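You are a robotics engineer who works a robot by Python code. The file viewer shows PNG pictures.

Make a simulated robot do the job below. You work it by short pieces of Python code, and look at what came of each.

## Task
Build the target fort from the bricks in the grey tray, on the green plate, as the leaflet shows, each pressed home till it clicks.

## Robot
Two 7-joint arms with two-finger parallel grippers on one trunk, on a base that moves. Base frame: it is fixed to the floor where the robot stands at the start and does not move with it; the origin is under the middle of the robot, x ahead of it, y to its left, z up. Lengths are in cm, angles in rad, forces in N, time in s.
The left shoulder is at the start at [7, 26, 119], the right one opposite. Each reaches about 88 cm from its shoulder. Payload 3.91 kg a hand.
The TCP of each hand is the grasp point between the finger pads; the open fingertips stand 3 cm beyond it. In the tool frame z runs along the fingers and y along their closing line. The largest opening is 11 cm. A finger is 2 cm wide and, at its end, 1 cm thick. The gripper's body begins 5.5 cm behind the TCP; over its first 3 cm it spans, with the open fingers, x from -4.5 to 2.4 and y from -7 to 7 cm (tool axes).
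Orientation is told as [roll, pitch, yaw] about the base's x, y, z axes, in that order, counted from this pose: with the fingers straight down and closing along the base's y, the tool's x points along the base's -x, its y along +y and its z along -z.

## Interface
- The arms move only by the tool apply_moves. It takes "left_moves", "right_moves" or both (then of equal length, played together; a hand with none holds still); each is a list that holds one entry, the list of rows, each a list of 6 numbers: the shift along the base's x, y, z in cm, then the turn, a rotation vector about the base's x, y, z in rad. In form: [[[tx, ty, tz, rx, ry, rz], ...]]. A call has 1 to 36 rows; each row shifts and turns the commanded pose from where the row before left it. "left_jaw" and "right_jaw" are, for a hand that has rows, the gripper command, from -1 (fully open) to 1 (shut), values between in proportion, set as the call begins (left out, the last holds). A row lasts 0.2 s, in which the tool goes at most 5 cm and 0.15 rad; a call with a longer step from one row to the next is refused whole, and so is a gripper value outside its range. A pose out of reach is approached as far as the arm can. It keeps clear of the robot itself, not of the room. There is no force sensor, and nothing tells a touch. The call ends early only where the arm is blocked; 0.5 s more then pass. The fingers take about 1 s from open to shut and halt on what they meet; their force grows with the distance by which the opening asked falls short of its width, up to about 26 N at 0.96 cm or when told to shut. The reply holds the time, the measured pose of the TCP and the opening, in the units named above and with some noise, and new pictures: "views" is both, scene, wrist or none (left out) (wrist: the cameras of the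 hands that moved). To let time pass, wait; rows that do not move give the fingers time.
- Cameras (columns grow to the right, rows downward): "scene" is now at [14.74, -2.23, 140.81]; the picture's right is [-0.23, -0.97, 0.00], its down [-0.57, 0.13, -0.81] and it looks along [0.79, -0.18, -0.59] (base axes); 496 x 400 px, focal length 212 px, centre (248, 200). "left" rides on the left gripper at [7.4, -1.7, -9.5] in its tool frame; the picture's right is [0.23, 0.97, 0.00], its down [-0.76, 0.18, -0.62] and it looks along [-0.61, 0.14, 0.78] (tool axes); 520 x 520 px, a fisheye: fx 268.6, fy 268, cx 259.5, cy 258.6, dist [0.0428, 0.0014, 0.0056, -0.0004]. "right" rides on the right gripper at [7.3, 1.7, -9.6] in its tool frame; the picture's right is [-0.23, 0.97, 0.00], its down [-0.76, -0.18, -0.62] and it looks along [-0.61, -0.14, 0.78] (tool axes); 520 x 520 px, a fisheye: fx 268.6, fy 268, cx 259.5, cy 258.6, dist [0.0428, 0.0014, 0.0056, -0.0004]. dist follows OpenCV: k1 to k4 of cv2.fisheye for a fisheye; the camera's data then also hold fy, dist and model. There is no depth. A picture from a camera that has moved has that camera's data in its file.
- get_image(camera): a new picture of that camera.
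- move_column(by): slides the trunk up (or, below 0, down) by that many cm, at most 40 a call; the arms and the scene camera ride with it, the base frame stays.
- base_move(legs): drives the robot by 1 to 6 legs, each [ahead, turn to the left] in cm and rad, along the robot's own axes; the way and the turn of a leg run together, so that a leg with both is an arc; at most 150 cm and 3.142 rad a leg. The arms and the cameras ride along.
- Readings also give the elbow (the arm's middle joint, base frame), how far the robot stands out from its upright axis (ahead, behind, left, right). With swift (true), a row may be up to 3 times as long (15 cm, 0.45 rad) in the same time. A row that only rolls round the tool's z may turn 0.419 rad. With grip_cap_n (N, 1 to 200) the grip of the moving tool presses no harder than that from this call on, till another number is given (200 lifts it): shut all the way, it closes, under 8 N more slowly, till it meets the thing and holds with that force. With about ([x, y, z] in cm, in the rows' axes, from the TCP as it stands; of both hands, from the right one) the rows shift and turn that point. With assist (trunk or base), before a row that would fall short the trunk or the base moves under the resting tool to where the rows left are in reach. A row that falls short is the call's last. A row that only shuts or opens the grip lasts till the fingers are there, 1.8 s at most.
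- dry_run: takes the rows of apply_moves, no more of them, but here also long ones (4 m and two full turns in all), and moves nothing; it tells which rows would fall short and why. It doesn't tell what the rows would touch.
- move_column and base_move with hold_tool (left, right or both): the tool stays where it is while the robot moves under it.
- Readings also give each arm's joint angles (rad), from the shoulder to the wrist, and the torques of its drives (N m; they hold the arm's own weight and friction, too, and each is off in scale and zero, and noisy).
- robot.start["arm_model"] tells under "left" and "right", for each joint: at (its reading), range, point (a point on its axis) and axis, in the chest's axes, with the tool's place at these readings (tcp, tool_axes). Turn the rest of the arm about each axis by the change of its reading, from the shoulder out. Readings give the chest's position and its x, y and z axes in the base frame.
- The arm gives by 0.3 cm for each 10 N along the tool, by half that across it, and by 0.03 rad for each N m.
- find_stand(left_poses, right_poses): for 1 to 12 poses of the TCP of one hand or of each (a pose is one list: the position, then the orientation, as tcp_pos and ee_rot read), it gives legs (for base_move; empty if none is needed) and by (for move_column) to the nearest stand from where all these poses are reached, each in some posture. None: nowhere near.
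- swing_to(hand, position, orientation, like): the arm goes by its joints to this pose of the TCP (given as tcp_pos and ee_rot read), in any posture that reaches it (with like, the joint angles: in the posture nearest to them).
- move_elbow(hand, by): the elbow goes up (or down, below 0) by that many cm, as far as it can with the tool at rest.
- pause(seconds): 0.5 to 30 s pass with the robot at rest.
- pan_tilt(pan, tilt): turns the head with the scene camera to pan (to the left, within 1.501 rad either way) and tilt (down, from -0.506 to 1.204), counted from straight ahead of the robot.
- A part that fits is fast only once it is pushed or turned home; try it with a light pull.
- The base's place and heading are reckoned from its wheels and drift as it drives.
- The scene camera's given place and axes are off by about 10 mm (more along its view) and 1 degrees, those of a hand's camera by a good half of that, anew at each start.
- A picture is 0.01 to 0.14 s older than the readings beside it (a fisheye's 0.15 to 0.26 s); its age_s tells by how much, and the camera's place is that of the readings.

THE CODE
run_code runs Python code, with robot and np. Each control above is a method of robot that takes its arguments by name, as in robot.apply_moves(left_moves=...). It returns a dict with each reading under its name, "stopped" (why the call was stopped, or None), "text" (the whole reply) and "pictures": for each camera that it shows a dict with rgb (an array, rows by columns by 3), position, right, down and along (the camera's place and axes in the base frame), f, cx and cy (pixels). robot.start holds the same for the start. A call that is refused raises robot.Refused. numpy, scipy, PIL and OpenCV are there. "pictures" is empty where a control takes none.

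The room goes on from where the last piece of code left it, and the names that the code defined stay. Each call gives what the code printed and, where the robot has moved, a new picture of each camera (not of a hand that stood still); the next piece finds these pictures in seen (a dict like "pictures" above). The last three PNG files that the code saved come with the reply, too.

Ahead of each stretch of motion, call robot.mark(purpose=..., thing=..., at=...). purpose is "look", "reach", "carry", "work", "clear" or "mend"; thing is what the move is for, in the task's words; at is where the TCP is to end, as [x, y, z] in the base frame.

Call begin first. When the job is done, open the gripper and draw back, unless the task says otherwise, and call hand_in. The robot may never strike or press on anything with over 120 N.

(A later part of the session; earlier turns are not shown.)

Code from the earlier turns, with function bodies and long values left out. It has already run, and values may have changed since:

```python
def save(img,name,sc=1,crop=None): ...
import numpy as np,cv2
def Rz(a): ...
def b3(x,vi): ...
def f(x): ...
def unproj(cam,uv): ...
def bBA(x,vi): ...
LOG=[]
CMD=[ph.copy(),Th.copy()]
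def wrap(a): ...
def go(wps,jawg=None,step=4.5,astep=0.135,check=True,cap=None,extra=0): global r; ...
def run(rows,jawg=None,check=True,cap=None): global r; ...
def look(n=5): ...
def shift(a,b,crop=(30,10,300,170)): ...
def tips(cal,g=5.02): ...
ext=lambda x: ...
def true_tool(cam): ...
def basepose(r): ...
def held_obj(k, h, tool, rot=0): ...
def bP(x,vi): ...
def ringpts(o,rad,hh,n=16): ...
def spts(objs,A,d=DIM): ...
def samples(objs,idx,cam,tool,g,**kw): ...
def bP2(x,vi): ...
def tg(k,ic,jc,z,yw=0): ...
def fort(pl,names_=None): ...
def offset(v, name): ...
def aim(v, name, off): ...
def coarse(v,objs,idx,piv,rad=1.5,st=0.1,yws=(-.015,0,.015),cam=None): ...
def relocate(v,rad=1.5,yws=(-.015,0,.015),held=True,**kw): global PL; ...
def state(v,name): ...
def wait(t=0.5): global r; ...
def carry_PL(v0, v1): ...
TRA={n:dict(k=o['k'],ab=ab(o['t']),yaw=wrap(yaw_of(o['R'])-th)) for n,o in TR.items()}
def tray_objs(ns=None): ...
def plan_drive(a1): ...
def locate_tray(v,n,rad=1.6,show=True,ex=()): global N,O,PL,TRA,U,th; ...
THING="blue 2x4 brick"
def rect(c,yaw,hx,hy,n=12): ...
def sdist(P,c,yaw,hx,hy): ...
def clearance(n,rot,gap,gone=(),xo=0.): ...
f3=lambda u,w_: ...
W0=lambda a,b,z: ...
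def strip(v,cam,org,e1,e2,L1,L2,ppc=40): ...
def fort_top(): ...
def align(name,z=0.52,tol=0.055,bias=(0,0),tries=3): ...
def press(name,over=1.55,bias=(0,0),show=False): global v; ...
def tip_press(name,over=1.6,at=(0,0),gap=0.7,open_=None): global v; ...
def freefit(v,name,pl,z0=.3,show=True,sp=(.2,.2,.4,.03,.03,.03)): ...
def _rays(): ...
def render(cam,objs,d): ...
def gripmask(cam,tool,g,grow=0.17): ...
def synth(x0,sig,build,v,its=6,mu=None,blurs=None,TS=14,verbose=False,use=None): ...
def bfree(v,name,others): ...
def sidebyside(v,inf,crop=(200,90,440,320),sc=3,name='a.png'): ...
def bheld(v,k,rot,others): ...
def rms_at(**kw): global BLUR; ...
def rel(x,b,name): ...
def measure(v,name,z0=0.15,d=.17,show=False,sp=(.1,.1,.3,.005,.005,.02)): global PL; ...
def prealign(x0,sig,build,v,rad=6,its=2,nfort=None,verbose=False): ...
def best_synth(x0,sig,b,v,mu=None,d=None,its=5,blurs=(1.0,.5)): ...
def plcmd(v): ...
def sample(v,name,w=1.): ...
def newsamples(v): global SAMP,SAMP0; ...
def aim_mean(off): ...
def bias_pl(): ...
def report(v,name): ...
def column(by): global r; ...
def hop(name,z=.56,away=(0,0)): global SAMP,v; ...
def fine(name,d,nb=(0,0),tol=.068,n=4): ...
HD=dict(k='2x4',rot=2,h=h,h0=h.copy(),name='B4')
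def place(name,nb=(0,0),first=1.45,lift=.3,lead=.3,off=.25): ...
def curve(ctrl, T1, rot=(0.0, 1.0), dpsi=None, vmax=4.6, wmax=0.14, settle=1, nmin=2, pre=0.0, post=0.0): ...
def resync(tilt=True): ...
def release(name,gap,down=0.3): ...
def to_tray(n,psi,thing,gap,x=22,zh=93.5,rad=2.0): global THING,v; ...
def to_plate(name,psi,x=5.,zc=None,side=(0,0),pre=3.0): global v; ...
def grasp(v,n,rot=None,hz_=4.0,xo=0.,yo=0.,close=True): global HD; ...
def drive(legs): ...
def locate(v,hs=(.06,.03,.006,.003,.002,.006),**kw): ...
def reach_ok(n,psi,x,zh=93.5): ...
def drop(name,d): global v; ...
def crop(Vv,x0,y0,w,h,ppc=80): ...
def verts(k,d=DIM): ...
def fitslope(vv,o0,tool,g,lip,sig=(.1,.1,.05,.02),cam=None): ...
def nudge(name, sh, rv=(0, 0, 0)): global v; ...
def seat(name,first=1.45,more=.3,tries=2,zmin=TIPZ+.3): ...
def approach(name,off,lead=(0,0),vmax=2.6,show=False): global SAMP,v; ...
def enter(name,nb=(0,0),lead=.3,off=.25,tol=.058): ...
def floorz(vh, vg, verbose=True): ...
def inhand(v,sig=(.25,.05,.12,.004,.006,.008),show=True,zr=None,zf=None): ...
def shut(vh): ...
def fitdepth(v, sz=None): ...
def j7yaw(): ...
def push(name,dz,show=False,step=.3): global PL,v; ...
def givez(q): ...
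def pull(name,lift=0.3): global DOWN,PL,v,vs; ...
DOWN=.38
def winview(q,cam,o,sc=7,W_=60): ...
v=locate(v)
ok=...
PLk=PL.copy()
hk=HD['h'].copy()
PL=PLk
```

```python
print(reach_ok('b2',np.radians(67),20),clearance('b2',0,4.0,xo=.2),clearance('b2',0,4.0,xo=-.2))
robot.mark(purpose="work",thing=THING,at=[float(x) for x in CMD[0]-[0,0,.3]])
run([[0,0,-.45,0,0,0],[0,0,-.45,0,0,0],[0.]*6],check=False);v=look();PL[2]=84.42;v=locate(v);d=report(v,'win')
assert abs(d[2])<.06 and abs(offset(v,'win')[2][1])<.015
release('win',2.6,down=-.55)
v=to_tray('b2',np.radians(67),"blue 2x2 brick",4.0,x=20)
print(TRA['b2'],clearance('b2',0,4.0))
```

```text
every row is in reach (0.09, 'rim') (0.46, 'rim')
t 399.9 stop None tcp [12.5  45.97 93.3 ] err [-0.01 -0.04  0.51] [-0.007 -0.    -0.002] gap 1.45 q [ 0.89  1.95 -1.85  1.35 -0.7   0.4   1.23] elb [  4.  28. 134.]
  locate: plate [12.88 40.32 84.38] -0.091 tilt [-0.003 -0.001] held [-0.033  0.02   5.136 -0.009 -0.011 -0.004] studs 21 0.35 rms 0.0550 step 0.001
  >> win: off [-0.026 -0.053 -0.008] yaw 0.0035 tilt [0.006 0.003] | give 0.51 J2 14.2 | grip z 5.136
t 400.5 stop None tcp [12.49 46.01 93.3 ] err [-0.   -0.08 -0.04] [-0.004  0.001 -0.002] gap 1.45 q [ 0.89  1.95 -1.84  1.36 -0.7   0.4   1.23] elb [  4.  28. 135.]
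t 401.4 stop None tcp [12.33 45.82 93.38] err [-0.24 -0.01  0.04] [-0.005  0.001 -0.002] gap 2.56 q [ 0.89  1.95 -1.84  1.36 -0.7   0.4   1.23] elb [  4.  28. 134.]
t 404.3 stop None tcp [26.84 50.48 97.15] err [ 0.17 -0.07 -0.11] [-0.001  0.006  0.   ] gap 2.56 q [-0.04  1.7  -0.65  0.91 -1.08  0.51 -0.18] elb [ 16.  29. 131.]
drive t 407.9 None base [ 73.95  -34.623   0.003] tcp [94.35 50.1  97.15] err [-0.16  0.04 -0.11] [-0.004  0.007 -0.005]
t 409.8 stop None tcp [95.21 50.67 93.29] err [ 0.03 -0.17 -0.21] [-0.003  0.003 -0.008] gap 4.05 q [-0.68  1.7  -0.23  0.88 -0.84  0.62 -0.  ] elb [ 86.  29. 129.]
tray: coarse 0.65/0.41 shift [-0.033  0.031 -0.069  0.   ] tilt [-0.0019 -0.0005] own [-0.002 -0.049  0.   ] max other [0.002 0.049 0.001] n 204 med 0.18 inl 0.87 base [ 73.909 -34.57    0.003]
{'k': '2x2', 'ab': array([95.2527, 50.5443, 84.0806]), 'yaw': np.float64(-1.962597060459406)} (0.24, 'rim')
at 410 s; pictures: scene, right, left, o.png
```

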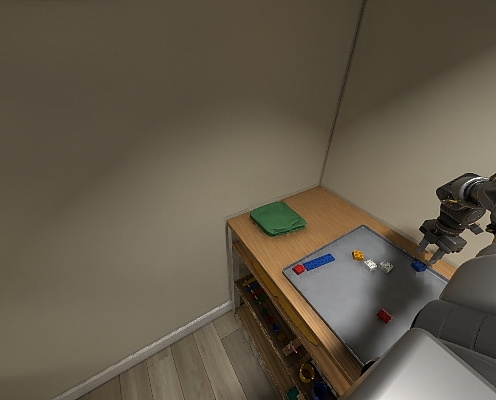

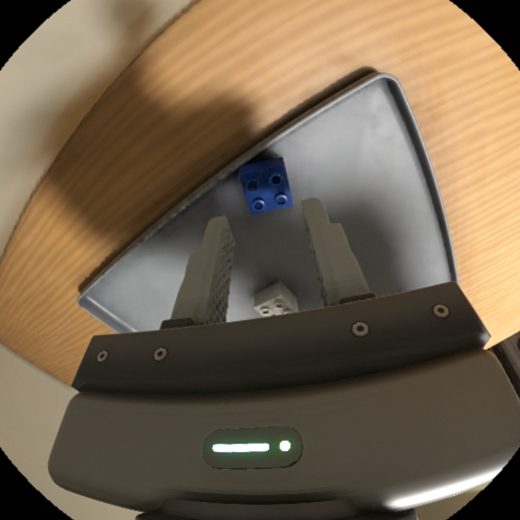

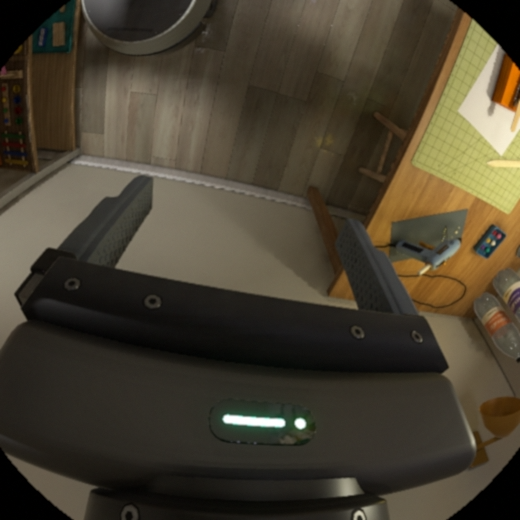

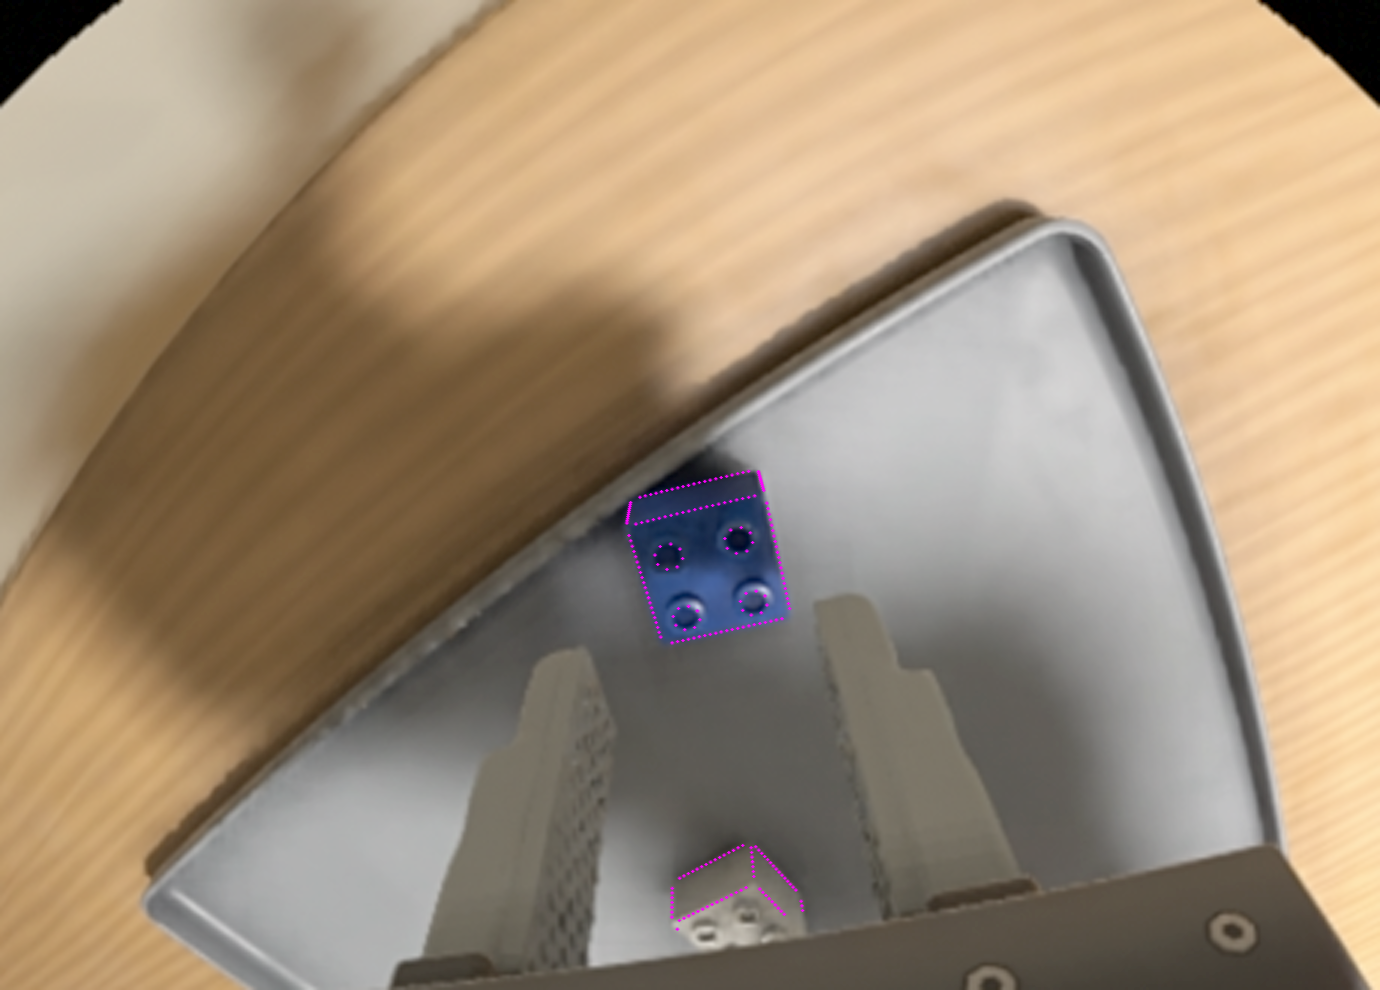

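```python
v=grasp(v,'b2',0,hz_=4.02,xo=0.32)
```

```text
grasp shift [-0.23  0.28 -5.36] turn 0.018 rot 2
t 411.3 stop None tcp [95.14 50.16 88.08] err [-0.12 -0.04 -0.06] [-0.002  0.003 -0.005] gap 4.05 q [-1.18  1.75 -0.12  0.92 -0.35  0.69  0.35] elb [ 88.  29. 128.]
t 411.9 stop None tcp [95.15 50.15 88.07] err [-0.12 -0.03 -0.07] [-0.002  0.003 -0.005] gap 3.06 q [-1.18  1.75 -0.12  0.92 -0.35  0.69  0.35] elb [ 88.  29. 128.]
numpy/_core/fromnumeric.py:3860: RuntimeWarning: Mean of empty slice.
  return _methods._mean(a, axis=axis, dtype=dtype,
numpy/_core/_methods.py:144: RuntimeWarning: invalid value encountered in scalar divide
  ret = ret.dtype.type(ret / rcount)
<string>:138: RuntimeWarning: Mean of empty slice.
no floor fit division by zero
in hand: by readings 4.161 floor None edges [ 0.328 -0.034  4.094  0.    -0.001 -0.003] sd z 0.059 n 104 med 0.24 inl 0.82 | render [ 0.331 -0.018  4.085 -0.    -0.014 -0.015] rms 0.045 gap 3.06
at 412 s; pictures: scene, right, h.png
```

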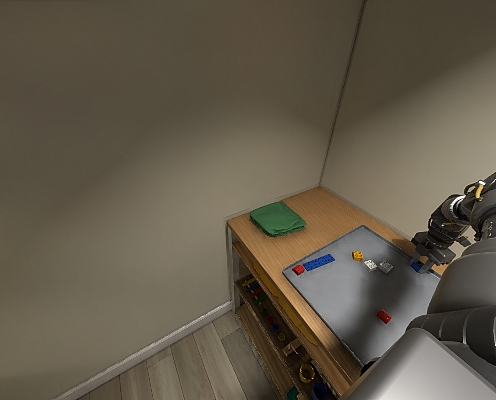

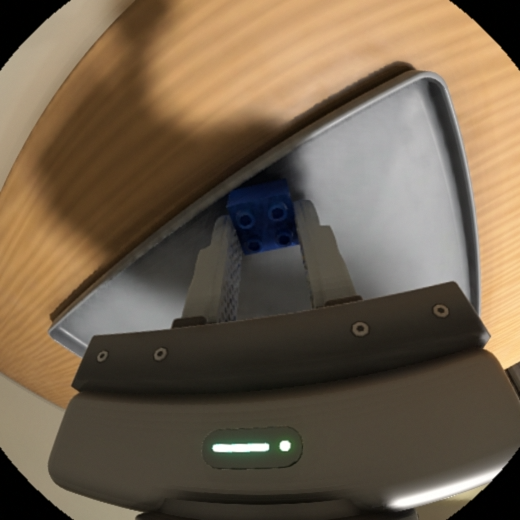

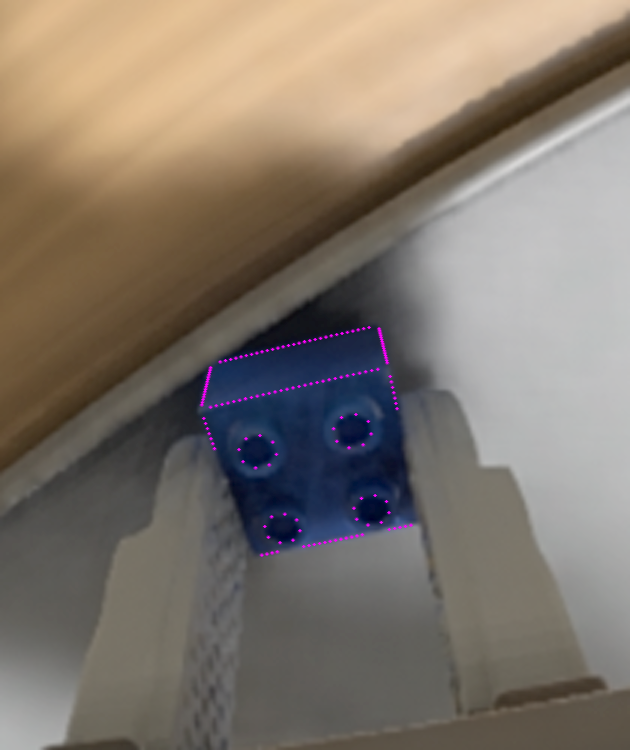

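```python
HD['h'][2]=HD['h0'][2]=4.06;HD['h'][0]=HD['h0'][0]=.345
v=to_plate('bR',0.,side=(.6,0))
```

```text
t 414.7 stop None tcp [79.45 44.71 98.51] err [ 0.23 -0.06 -0.01] [ 0.003  0.005 -0.002] gap 3.06 q [ 0.62  2.05 -1.67  1.48 -0.61  0.46  1.31] elb [ 72.  27. 140.]
drive t 418.8 None base [  3.078 -33.734  -0.002] tcp [ 8.57 45.29 98.37] err [ 0.36  0.37 -0.15] [0.003 0.005 0.003]
t 419.3 tcp [ 8.52 45.28 98.37] err [ 0.31  0.34 -0.15]
coarse [ 0.  -0.2] 0 score 0.80 next 0.58
  locate: plate [12.67 40.57 84.45] -0.094 tilt [-0.006 -0.002] held [ 0.361 -0.035  4.056  0.001 -0.01  -0.019] studs 26 0.58 rms 0.0563 step 0.001
  free fit of the grip [ 0.403 -0.03   3.988  0.002 -0.008 -0.021]
  offset [-0.785  0.203  6.128] yaw 0.0269 tilt [ 0.0071 -0.0002] | cmd-true z 0.05 torq [-1.87, 21.47, 3.98, -3.48, -0.23, -0.13, 0.05]
at 419 s; pictures: scene, right, left, o.png
```

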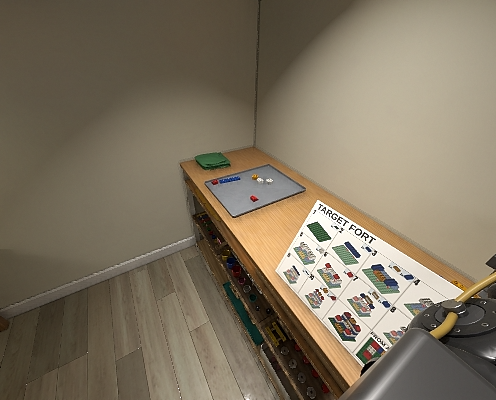

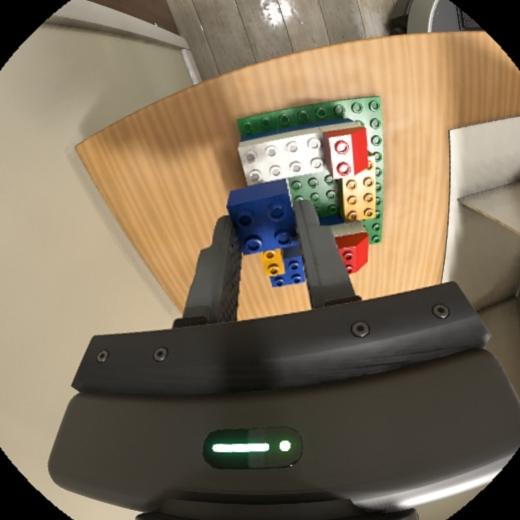

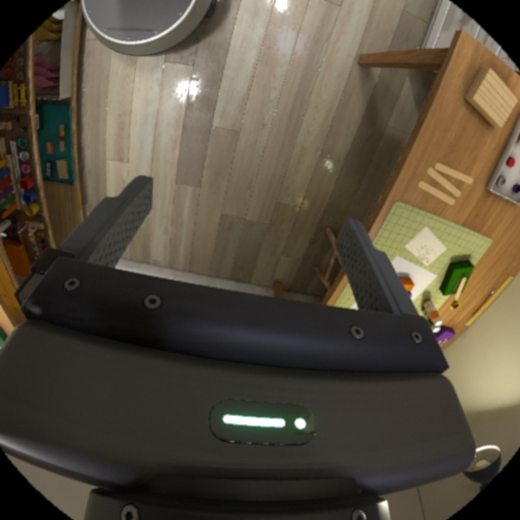

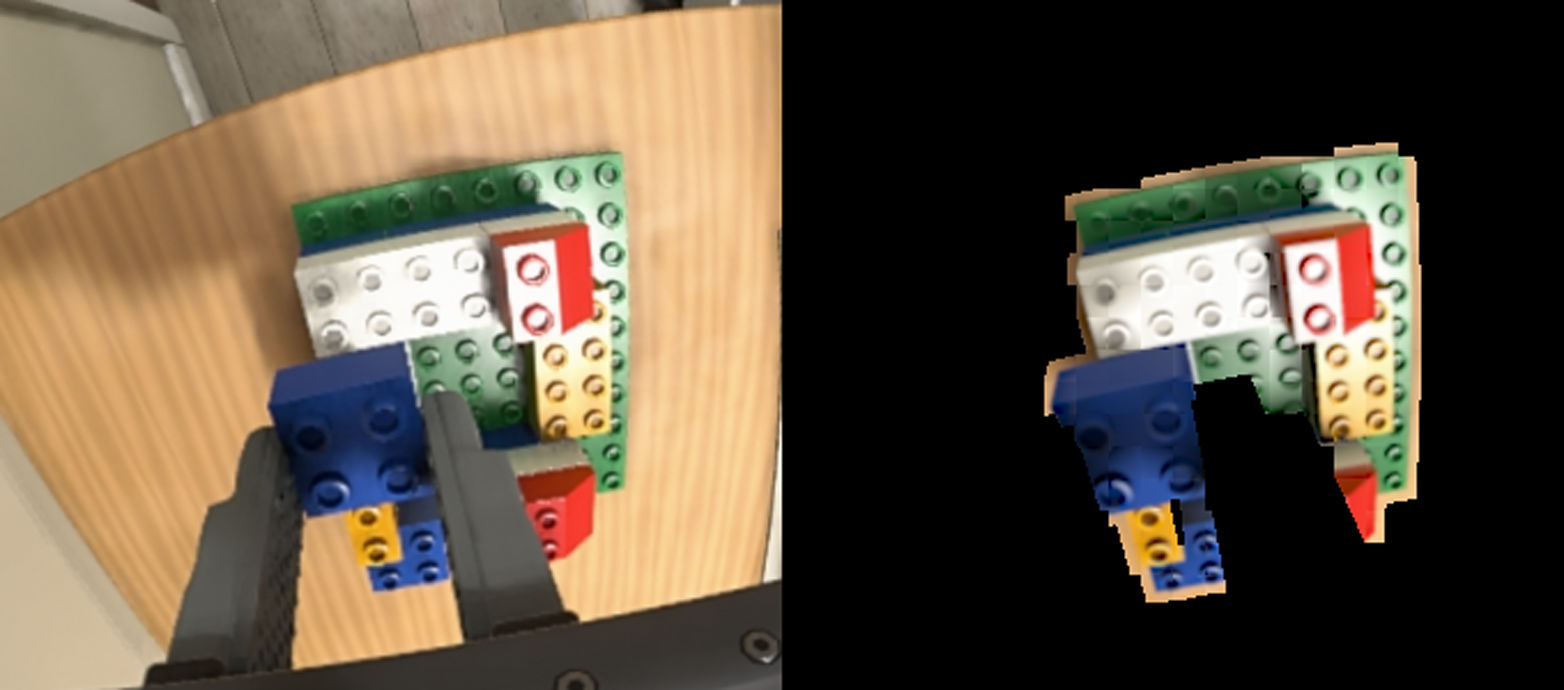

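```python
HD['h']=np.array([.395,-.03,4.0,.001,-.009,-.02]);HD['h0']=HD['h'].copy();v=locate(v);HD['h0']=HD['h'].copy()
d,ok=enter('bR',nb=(-1,0));print(ok)
```

```text
locate: plate [12.67 40.57 84.45] -0.094 tilt [-0.006 -0.002] held [ 0.397 -0.031  3.999  0.002 -0.008 -0.021] studs 25 0.49 rms 0.0561 step 0.001
  samples [([0.749, -0.2, -6.185], -0.029)]
t 420.5 stop None tcp [ 7.59 45.02 92.91] err [ 0.01  0.02 -0.14] [0.007 0.007 0.001] gap 3.06 q [ 0.72  1.96 -1.86  1.44 -0.5   0.42  1.36] elb [  2.  28. 136.]
  locate: plate [12.65 40.68 84.49] -0.095 tilt [-0.004 -0.   ] held [ 0.397 -0.029  4.003  0.    -0.008 -0.018] studs 13 0.18 rms 0.0603 step 0.001
  free fit of the grip [ 0.38  -0.034  4.034  0.    -0.008 -0.018]
  samples [([0.749, -0.197, -6.182], -0.0258)]
  samples [([0.749, -0.197, -6.182], -0.0258), ([0.857, -0.129, -6.158], -0.0229)]
  >> bR: off [ 0.141 -0.06   0.723] yaw -0.0061 tilt [0.006 0.004] | give -0.08 J2 20.5 | grip z 4.003
t 421.2 stop None tcp [ 7.79 45.22 92.83] err [ 0.13 -0.07 -0.05] [0.003 0.006 0.006] gap 3.06 q [ 0.72  1.96 -1.85  1.43 -0.5   0.42  1.35] elb [  2.  28. 136.]
  locate: plate [12.63 40.6  84.44] -0.092 tilt [-0.003 -0.003] held [ 0.401 -0.031  4.001  0.001 -0.008 -0.017] studs 11 0.18 rms 0.0621 step 0.001
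  samples [([0.749, -0.197, -6.182], -0.0258), ([0.857, -0.129, -6.158], -0.0229), ([0.851, -0.187, -6.23], -0.0261)]
  >> bR: off [-0.016  0.033  0.624] yaw 0.0023 tilt [0.006 0.003] | give -0.03 J2 20.5 | grip z 4.001
column t 422.0 None chest 128.25 -> 127.74 [-78.7, 15.3] tcp [ 7.87 45.18 92.48] err [0.17 0.01 0.25]
  locate: plate [12.62 40.65 84.44] -0.092 tilt [-0.003 -0.002] held [ 0.389 -0.03   4.001  0.001 -0.009 -0.02 ] studs 10 0.20 rms 0.0616 step 0.001
  >> bR: off [-0.022  0.001  0.193] yaw 0.0025 tilt [0.008 0.001] | give 0.23 J2 17.8 | grip z 4.001
True
at 422 s; pictures: scene, right, left
```

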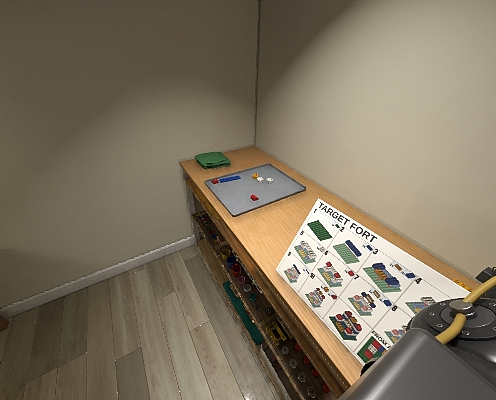

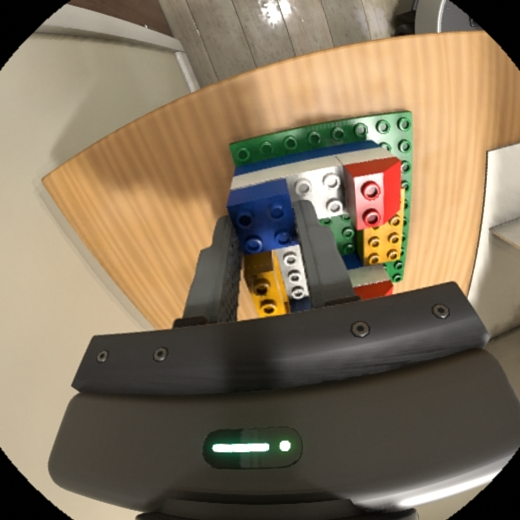

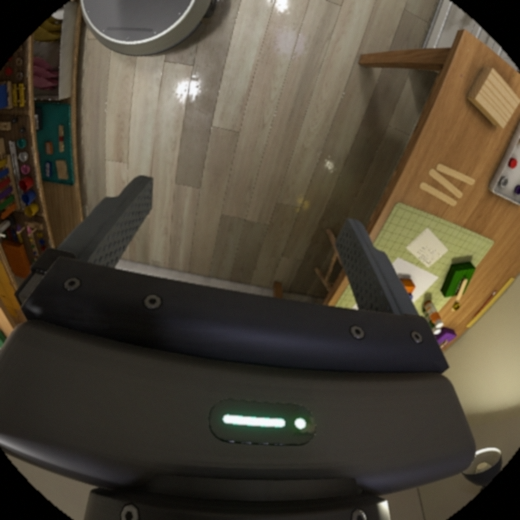

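```python
ok=seat('bR',1.0,tries=1);print(ok)
if ok: ok=pull('bR');print(ok)
for n in ('w3','w4'):
    for rot in (0,1): print(n,rot,np.degrees(TRA[n]['yaw']).round(0),[clearance(n,rot,g) for g in (3.9,4.2)])
```

```text
t 423.3 stop None tcp [ 7.76 45.01 92.19] err [-0.02  0.09  0.96] [-0.    -0.     0.004] gap 3.05 q [ 0.73  1.95 -1.87  1.42 -0.49  0.41  1.35] elb [  2.  28. 136.]
  locate: plate [12.71 40.63 84.43] -0.092 tilt [-0.003 -0.002] held [ 0.38  -0.031  4.014  0.001 -0.011 -0.022] studs 9 0.16 rms 0.0621 step 0.004
  hand sank 0.257
  >> bR: off [-0.031  0.001 -0.078] yaw 0.0045 tilt [ 0.012 -0.008] | give 0.96 J2 11.6 | grip z 4.014
True
t 424.5 stop None tcp [ 7.81 45.11 92.42] err [ 0.08  0.03 -0.12] [-0.     0.007  0.005] gap 3.05 q [ 0.72  1.96 -1.84  1.44 -0.51  0.41  1.35] elb [  2.  28. 136.]
  locate: plate [12.61 40.85 84.65] -0.092 tilt [-0.005 -0.009] held [ 0.379 -0.03   4.014  0.001 -0.011 -0.022] studs 9 0.17 rms 0.0614 step 0.002
  >> bR: off [-0.032  0.    -0.074] yaw 0.0050 tilt [ 0.013 -0.007] | give -0.13 J2 20.1 | grip z 4.014
  pull: hand rose 0.23, piece over its seat -0.074 (free give -0.06)
True
w3 0 168.0 [(0.31, 'w4'), (0.17, 'w4')]
w3 1 168.0 [(-0.04, 'o'), (-0.19, 'o')]
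w4 0 179.0 [(0.57, 'w3'), (0.48, 'w3')]
w4 1 179.0 [(1.97, 'w3'), (1.94, 'w3')]
at 424 s; pictures: scene
```

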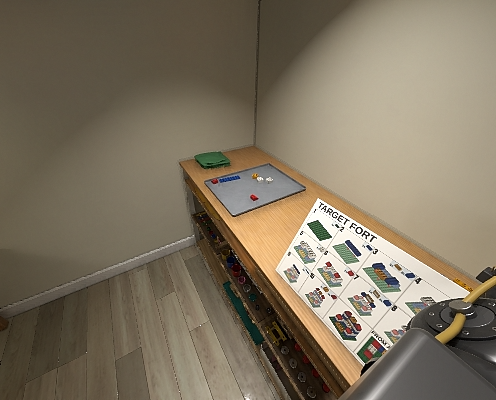

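```python
print(reach_ok('w4',np.radians(-1),22))
release('bR',4.1,down=DOWN)
v=to_tray('w4',np.radians(-1),"white 2x2 brick",4.1,x=22)
print(TRA['w4'],clearance('w4',0,4.1))
```

```text
every row is in reach
t 425.1 stop None tcp [ 7.89 45.14 92.1 ] err [ 0.16  0.05 -0.12] [0.002 0.003 0.006] gap 3.05 q [ 0.73  1.96 -1.86  1.44 -0.5   0.41  1.35] elb [  2.  28. 136.]
t 425.9 stop None tcp [ 7.87 45.16 92.09] err [ 0.16  0.03 -0.13] [0.003 0.001 0.006] gap 4.08 q [ 0.73  1.96 -1.86  1.44 -0.5   0.41  1.35] elb [  2.  29. 136.]
column t 427.0 None chest 127.81 -> 130.37 [-81.3, 12.7] tcp [ 7.79 45.18 94.75] err [-0.06 -0.07 -0.07]
t 428.8 stop None tcp [23.93 40.46 97.37] err [-0.1  -0.15  0.07] [-0.002  0.005  0.001] gap 4.08 q [ 0.57  1.84 -1.24  1.55 -0.93  0.23  1.44] elb [  7.  30. 137.]
drive t 433.1 None base [ 79.571 -34.936   0.02 ] tcp [102.31  38.66  97.24] err [-0.05 -0.03 -0.06] [-0.002  0.005  0.   ]
t 434.2 stop None tcp [101.6   39.82  93.59] err [-0.18 -0.06  0.09] [-0.003  0.006  0.002] gap 4.08 q [ 0.55  1.77 -1.33  1.46 -0.83  0.25  1.42] elb [ 86.  29. 135.]
tray: coarse 0.80/0.52 shift [ 0.551 -0.463 -0.005  0.001] tilt [-0.0018 -0.0012] own [ 0.011 -0.006  0.006] max other [0.019 0.013 0.006] n 407 med 0.19 inl 0.84 base [ 79.438 -35.649   0.019]
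{'k': '2x2', 'ab': array([101.7854,  39.8841,  84.1449]), 'yaw': np.float64(3.1366773951128497)} (0.52, 'w3')
at 434 s; pictures: scene, right, left, o.png
```

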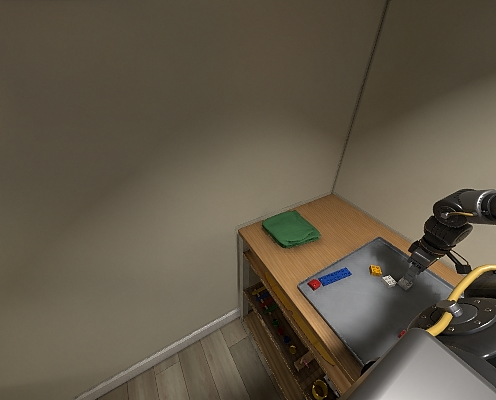

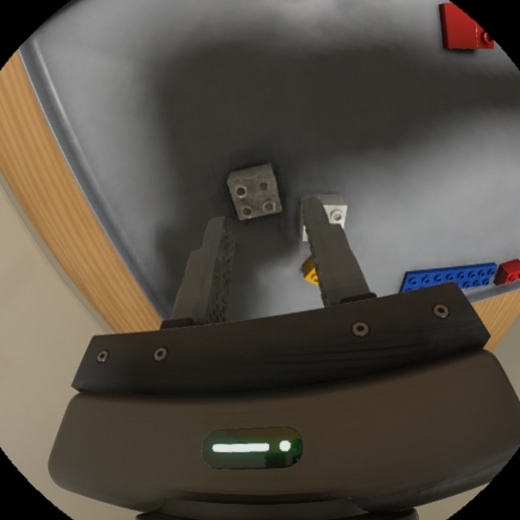

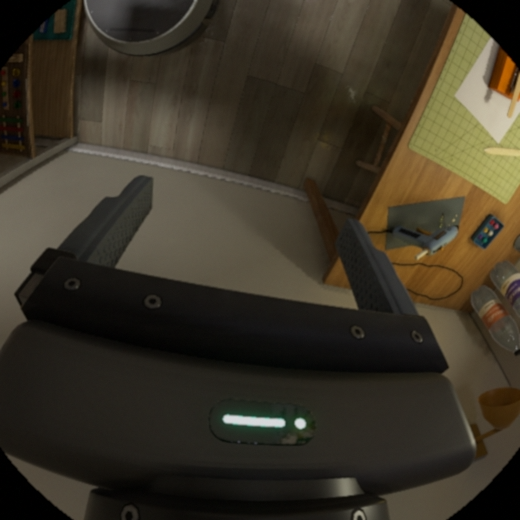

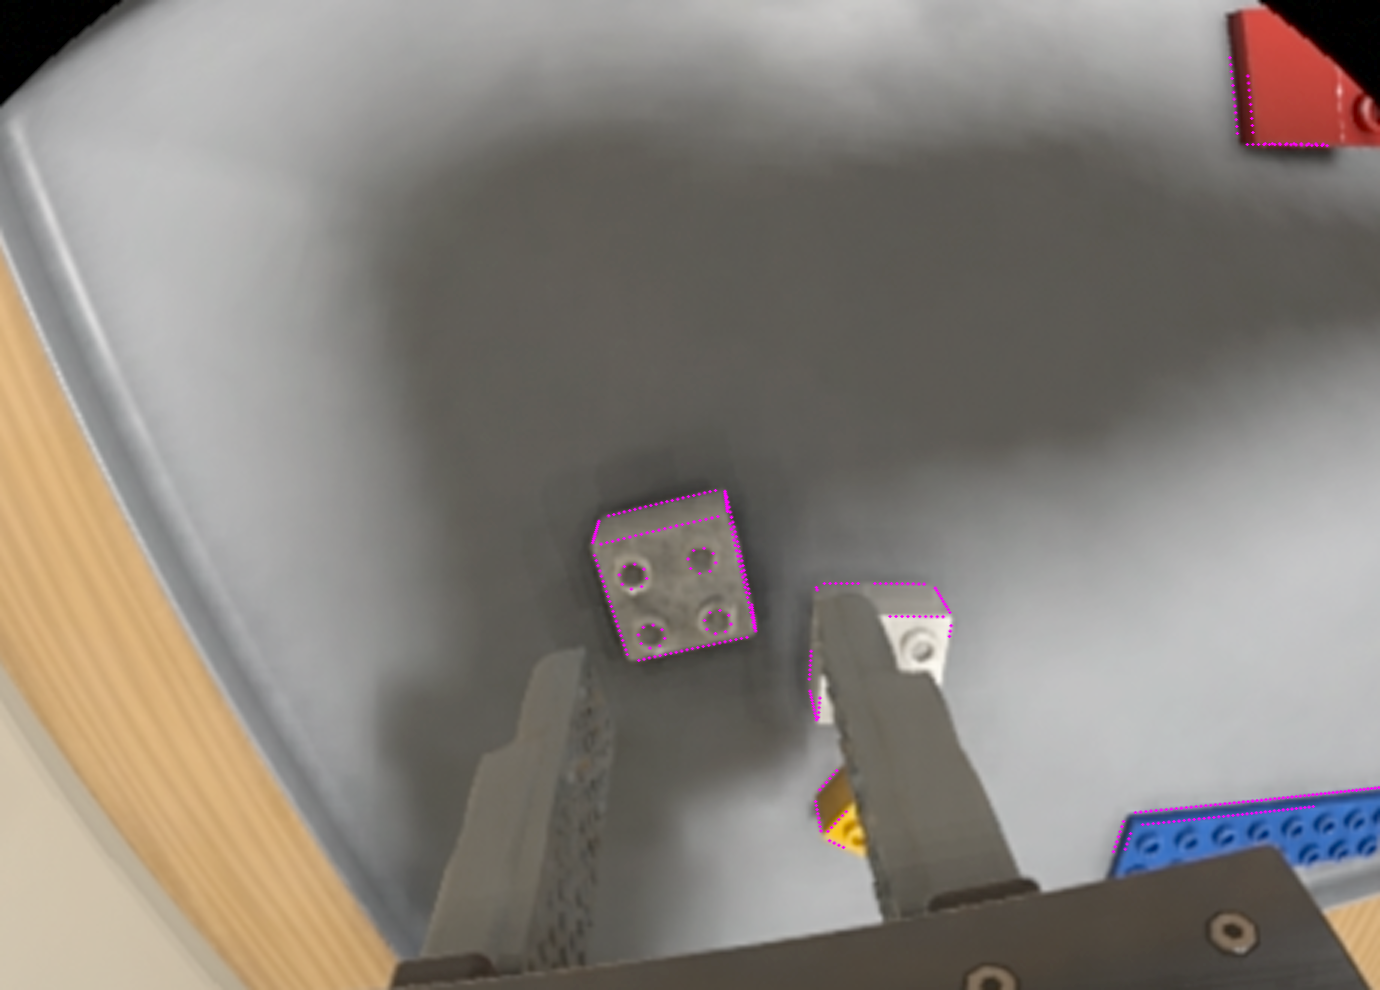

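```python
v=grasp(v,'w4',0,hz_=3.95,xo=0.0)
```

```text
grasp shift [ 0.66 -0.5  -5.41] turn 0.011 rot 2
t 435.5 stop None tcp [101.81  40.14  88.05] err [ 0.07 -0.17 -0.04] [-0.001  0.007 -0.001] gap 4.08 q [ 0.51  1.65 -1.39  1.32 -0.73  0.26  1.4 ] elb [ 89.  28. 131.]
t 436.3 stop None tcp [101.84  40.15  88.07] err [ 0.1  -0.16 -0.02] [-0.001  0.007 -0.001] gap 3.04 q [ 0.51  1.65 -1.39  1.32 -0.73  0.26  1.4 ] elb [ 89.  28. 131.]
floor: edges [0.006 0.15  4.021] sd 0.122 n 84 render [0.116 0.112 3.939] sd 0.060
in hand: by readings 3.833 floor 4.021 edges [ 0.031 -0.015  4.01  -0.     0.001  0.002] sd z 0.045 n 140 med 0.17 inl 0.89 | render [ 0.025 -0.014  4.02   0.001 -0.013  0.002] rms 0.050 gap 3.04
at 436 s; pictures: scene, right, h.png
```

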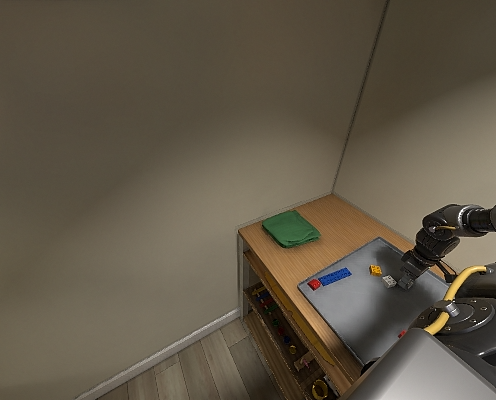

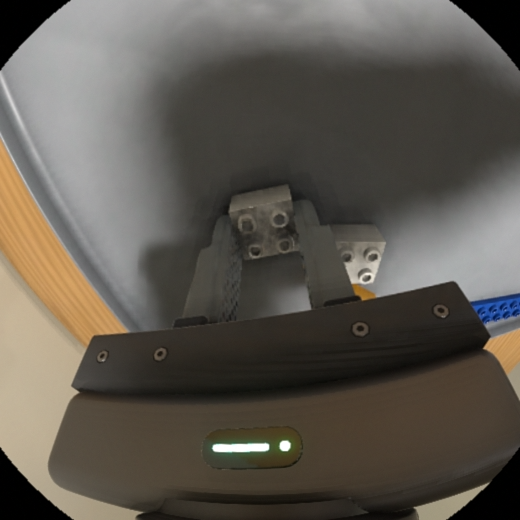

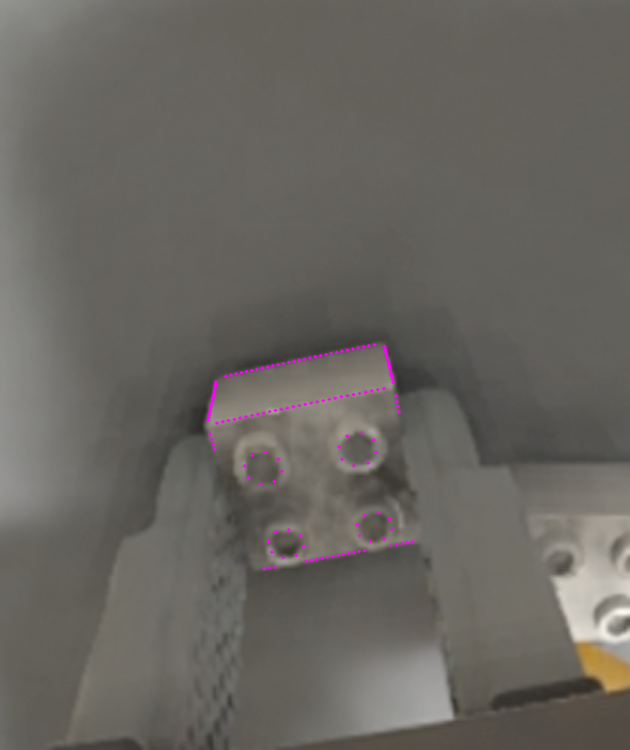

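```python
def setz(z):
    for k in ('h','h0'):
        HD[k]=HD[k].copy();HD[k][0]-=.6*(z-HD[k][2]);HD[k][2]=z
setz(3.95)
v=to_plate('w2L',0.,side=(-.6,0))
```

```text
t 438.4 stop None tcp [85.65 45.03 98.69] err [-0.18  0.15  0.06] [0.    0.001 0.004] gap 3.04 q [ 0.64  2.   -1.76  1.39 -0.55  0.5   1.3 ] elb [ 80.  26. 140.]
drive t 442.3 None base [ 13.016 -34.697   0.01 ] tcp [17.66 46.41 98.84] err [-0.66 -0.63  0.21] [-0.002  0.005 -0.006]
t 442.8 tcp [17.66 46.41 98.84] err [-0.66 -0.63  0.21]
coarse [0.  1.1] 0 score 0.78 next 0.57
  locate: plate [13.18 39.96 84.3 ] -0.091 tilt [-0.003 -0.002] held [ 0.061 -0.02   3.956  0.002 -0.011  0.007] studs 30 0.41 rms 0.0584 step 0.000
  free fit of the grip [ 0.028 -0.026  4.015  0.002 -0.01   0.007]
  offset [-0.267  1.104  4.573] yaw -0.0036 tilt [ 0.0087 -0.0047] | cmd-true z 0.25 torq [-1.79, 21.76, 3.26, -3.67, -0.18, -0.13, 0.01]
at 443 s; pictures: scene, right, left, o.png
```

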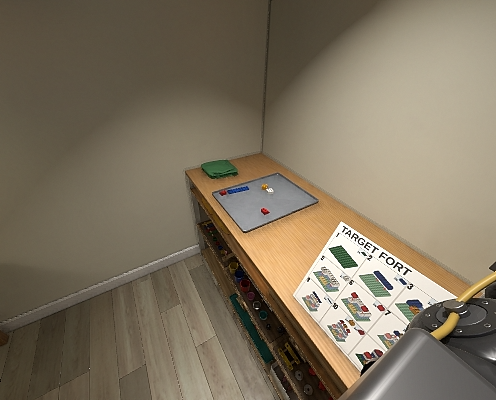

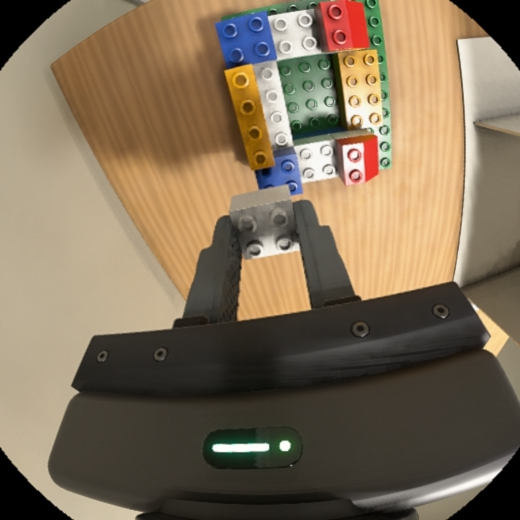

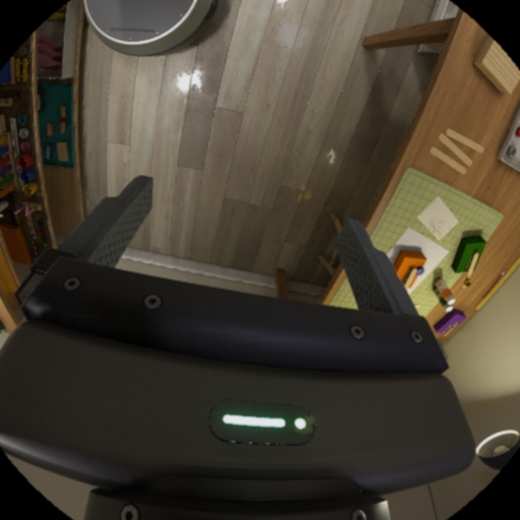

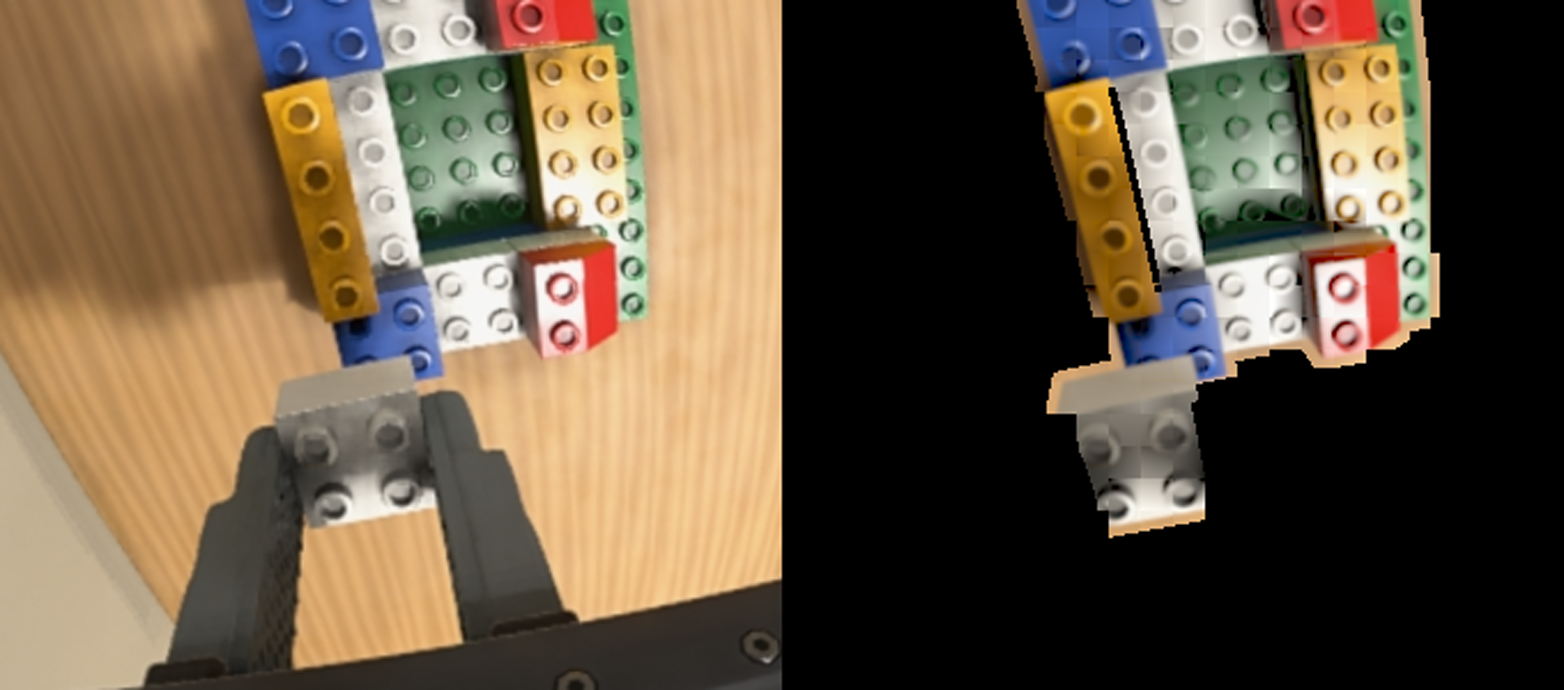

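```python
setz(3.98);v=locate(v)
d,ok=enter('w2L',nb=(1,0));print(ok)
```

```text
locate: plate [13.18 39.96 84.3 ] -0.091 tilt [-0.003 -0.002] held [ 0.045 -0.022  3.983  0.001 -0.011  0.007] studs 30 0.43 rms 0.0583 step 0.000
  samples [([0.282, -1.107, -4.546], 0.0034)]
t 444.5 stop None tcp [17.49 45.37 94.83] err [-0.21 -0.19 -0.18] [-0.002  0.005 -0.009] gap 3.04 q [ 0.7   1.95 -1.87  1.4  -0.48  0.44  1.33] elb [ 13.  28. 138.]
  locate: plate [12.8  39.99 84.47] -0.093 tilt [-0.005 -0.   ] held [ 0.046 -0.022  3.982  0.001 -0.012  0.006] studs 23 0.42 rms 0.0591 step 0.000
  free fit of the grip [ 0.023 -0.03   4.017  0.003 -0.014  0.007]
  samples [([0.282, -1.107, -4.546], 0.0027)]
  samples [([0.282, -1.107, -4.546], 0.0027), ([0.333, -1.091, -4.454], 0.0067)]
  >> w2L: off [-0.299 -0.015  0.659] yaw -0.0034 tilt [ 0.008 -0.004] | give -0.18 J2 20.8 | grip z 3.982
t 445.2 stop None tcp [17.44 45.22 94.64] err [-0.1   0.05 -0.24] [ 0.002  0.002 -0.002] gap 3.04 q [ 0.71  1.95 -1.88  1.4  -0.47  0.44  1.32] elb [ 12.  28. 138.]
  locate: plate [13.05 39.94 84.38] -0.093 tilt [-0.007  0.001] held [ 0.048 -0.018  3.982  0.    -0.011  0.006] studs 25 0.41 rms 0.0581 step 0.000
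  samples [([0.282, -1.107, -4.546], 0.0027), ([0.333, -1.091, -4.454], 0.0067), ([0.293, -1.054, -4.5], -0.0016)]
  >> w2L: off [ 0.008 -0.042  0.575] yaw 0.0070 tilt [ 0.008 -0.003] | give -0.23 J2 20.8 | grip z 3.982
column t 446.1 None chest 130.44 -> 129.86 [-80.7, 13.3] tcp [17.48 45.25 94.42] err [-0.05  0.05  0.15]
  locate: plate [12.91 39.95 84.37] -0.092 tilt [-0.005 -0.001] held [ 0.045 -0.014  3.983 -0.001 -0.012  0.008] studs 26 0.39 rms 0.0597 step 0.001
  >> w2L: off [-0.032 -0.013  0.245] yaw 0.0022 tilt [ 0.008 -0.004] | give 0.10 J2 18.1 | grip z 3.983
True
at 446 s; pictures: scene, right, left
```

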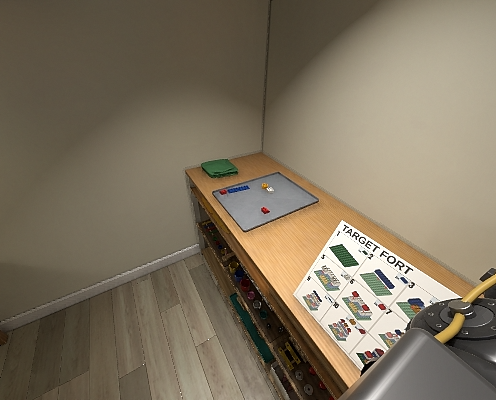

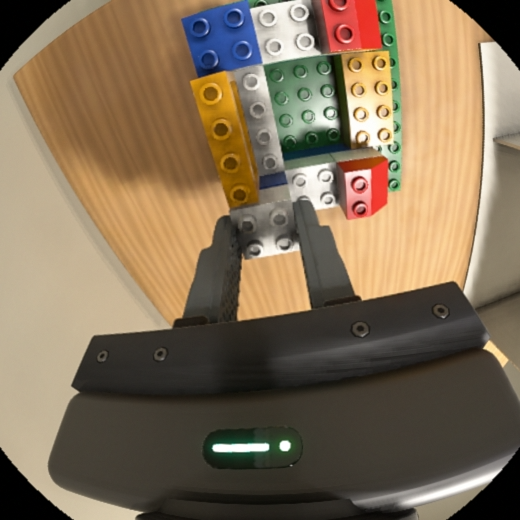

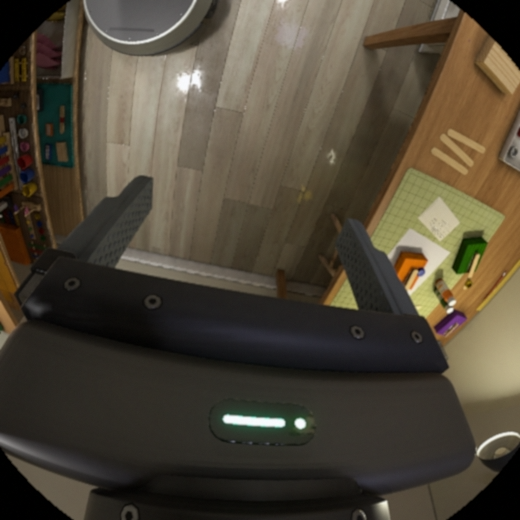

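```python
ok=seat('w2L',1.0,tries=1);print(ok)
if ok: ok=pull('w2L');print(ok)
for rot in (0,1): print(rot,np.degrees(TRA['w3']['yaw']).round(0),[clearance('w3',rot,g) for g in (3.9,4.2)])
print(reach_ok('w3',np.radians(-12),22))
```

```text
t 447.4 stop None tcp [17.34 45.18 94.11] err [-0.21  0.02  0.84] [-0.003  0.002 -0.006] gap 3.04 q [ 0.71  1.94 -1.89  1.39 -0.46  0.44  1.33] elb [ 13.  28. 137.]
  locate: plate [12.94 39.92 84.33] -0.092 tilt [-0.005 -0.001] held [ 0.01  -0.023  4.019 -0.    -0.018  0.009] studs 25 0.35 rms 0.0602 step 0.001
  hand sank 0.288
  >> w2L: off [-0.065  0.001 -0.079] yaw -0.0004 tilt [ 0.014 -0.006] | give 0.78 J2 12.6 | grip z 4.019
True
t 448.5 stop None tcp [17.37 45.42 94.39] err [-0.05 -0.15 -0.17] [ 0.001  0.001 -0.003] gap 3.04 q [ 0.71  1.95 -1.88  1.4  -0.47  0.44  1.32] elb [ 12.  28. 138.]
  locate: plate [12.91 39.92 84.56] -0.087 tilt [-0.006  0.01 ] held [ 0.009 -0.023  4.02   0.    -0.018  0.01 ] studs 25 0.36 rms 0.0605 step 0.000
  >> w2L: off [-0.075  0.003 -0.076] yaw -0.0026 tilt [ 0.008 -0.   ] | give -0.25 J2 21.6 | grip z 4.020
  pull: hand rose 0.25, piece over its seat -0.076 (free give -0.20)
True
0 168.0 [(2.36, 'o'), (2.44, 'o')]
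1 168.0 [(-0.05, 'o'), (-0.2, 'o')]
every row is in reach
at 449 s; pictures: scene
```

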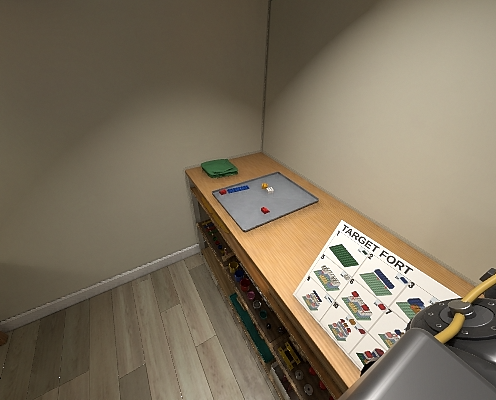

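```python
release('w2L',4.3,down=DOWN)
v=to_tray('w3',np.radians(-12),"white 2x2 brick",4.3,x=22)
print(TRA['w3'],clearance('w3',0,4.3))
```

```text
t 449.0 stop None tcp [17.38 45.28 93.97] err [-0.12 -0.03 -0.26] [-0.001  0.003 -0.002] gap 3.04 q [ 0.71  1.95 -1.88  1.4  -0.47  0.44  1.32] elb [ 12.  28. 138.]
t 449.6 stop None tcp [17.33 45.21 94.08] err [-0.2   0.   -0.15] [-0.001  0.003 -0.002] gap 4.28 q [ 0.71  1.95 -1.88  1.4  -0.47  0.44  1.32] elb [ 12.  28. 138.]
t 451.5 stop None tcp [35.99 35.78 97.24] err [-0.14  0.03 -0.06] [-0.003  0.001 -0.004] gap 4.28 q [ 0.61  1.84 -1.2   1.69 -0.98  0.15  1.72] elb [ 17.  29. 136.]
drive t 455.5 None base [ 82.942 -34.914  -0.016] tcp [104.56  36.09  97.09] err [ 0.25  0.36 -0.21] [-0.002 -0.001  0.001]
t 456.7 stop None tcp [105.23  35.22  93.67] err [-0.01  0.15  0.17] [-0.002  0.    -0.   ] gap 4.28 q [ 0.59  1.77 -1.25  1.67 -0.9   0.1   1.73] elb [ 88.  29. 134.]
tray: coarse 0.85/0.60 shift [ 0.075  0.214 -0.147  0.004] tilt [-0.0074 -0.0015] own [-0.048 -0.032 -0.004] max other [0.048 0.032 0.004] n 488 med 0.16 inl 0.92 base [ 83.013 -34.863  -0.019]
{'k': '2x2', 'ab': array([105.1   ,  35.3567,  84.0032]), 'yaw': np.float64(2.9199876932125974)} (2.52, 'o')
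at 457 s; pictures: scene, right, left, o.png
```

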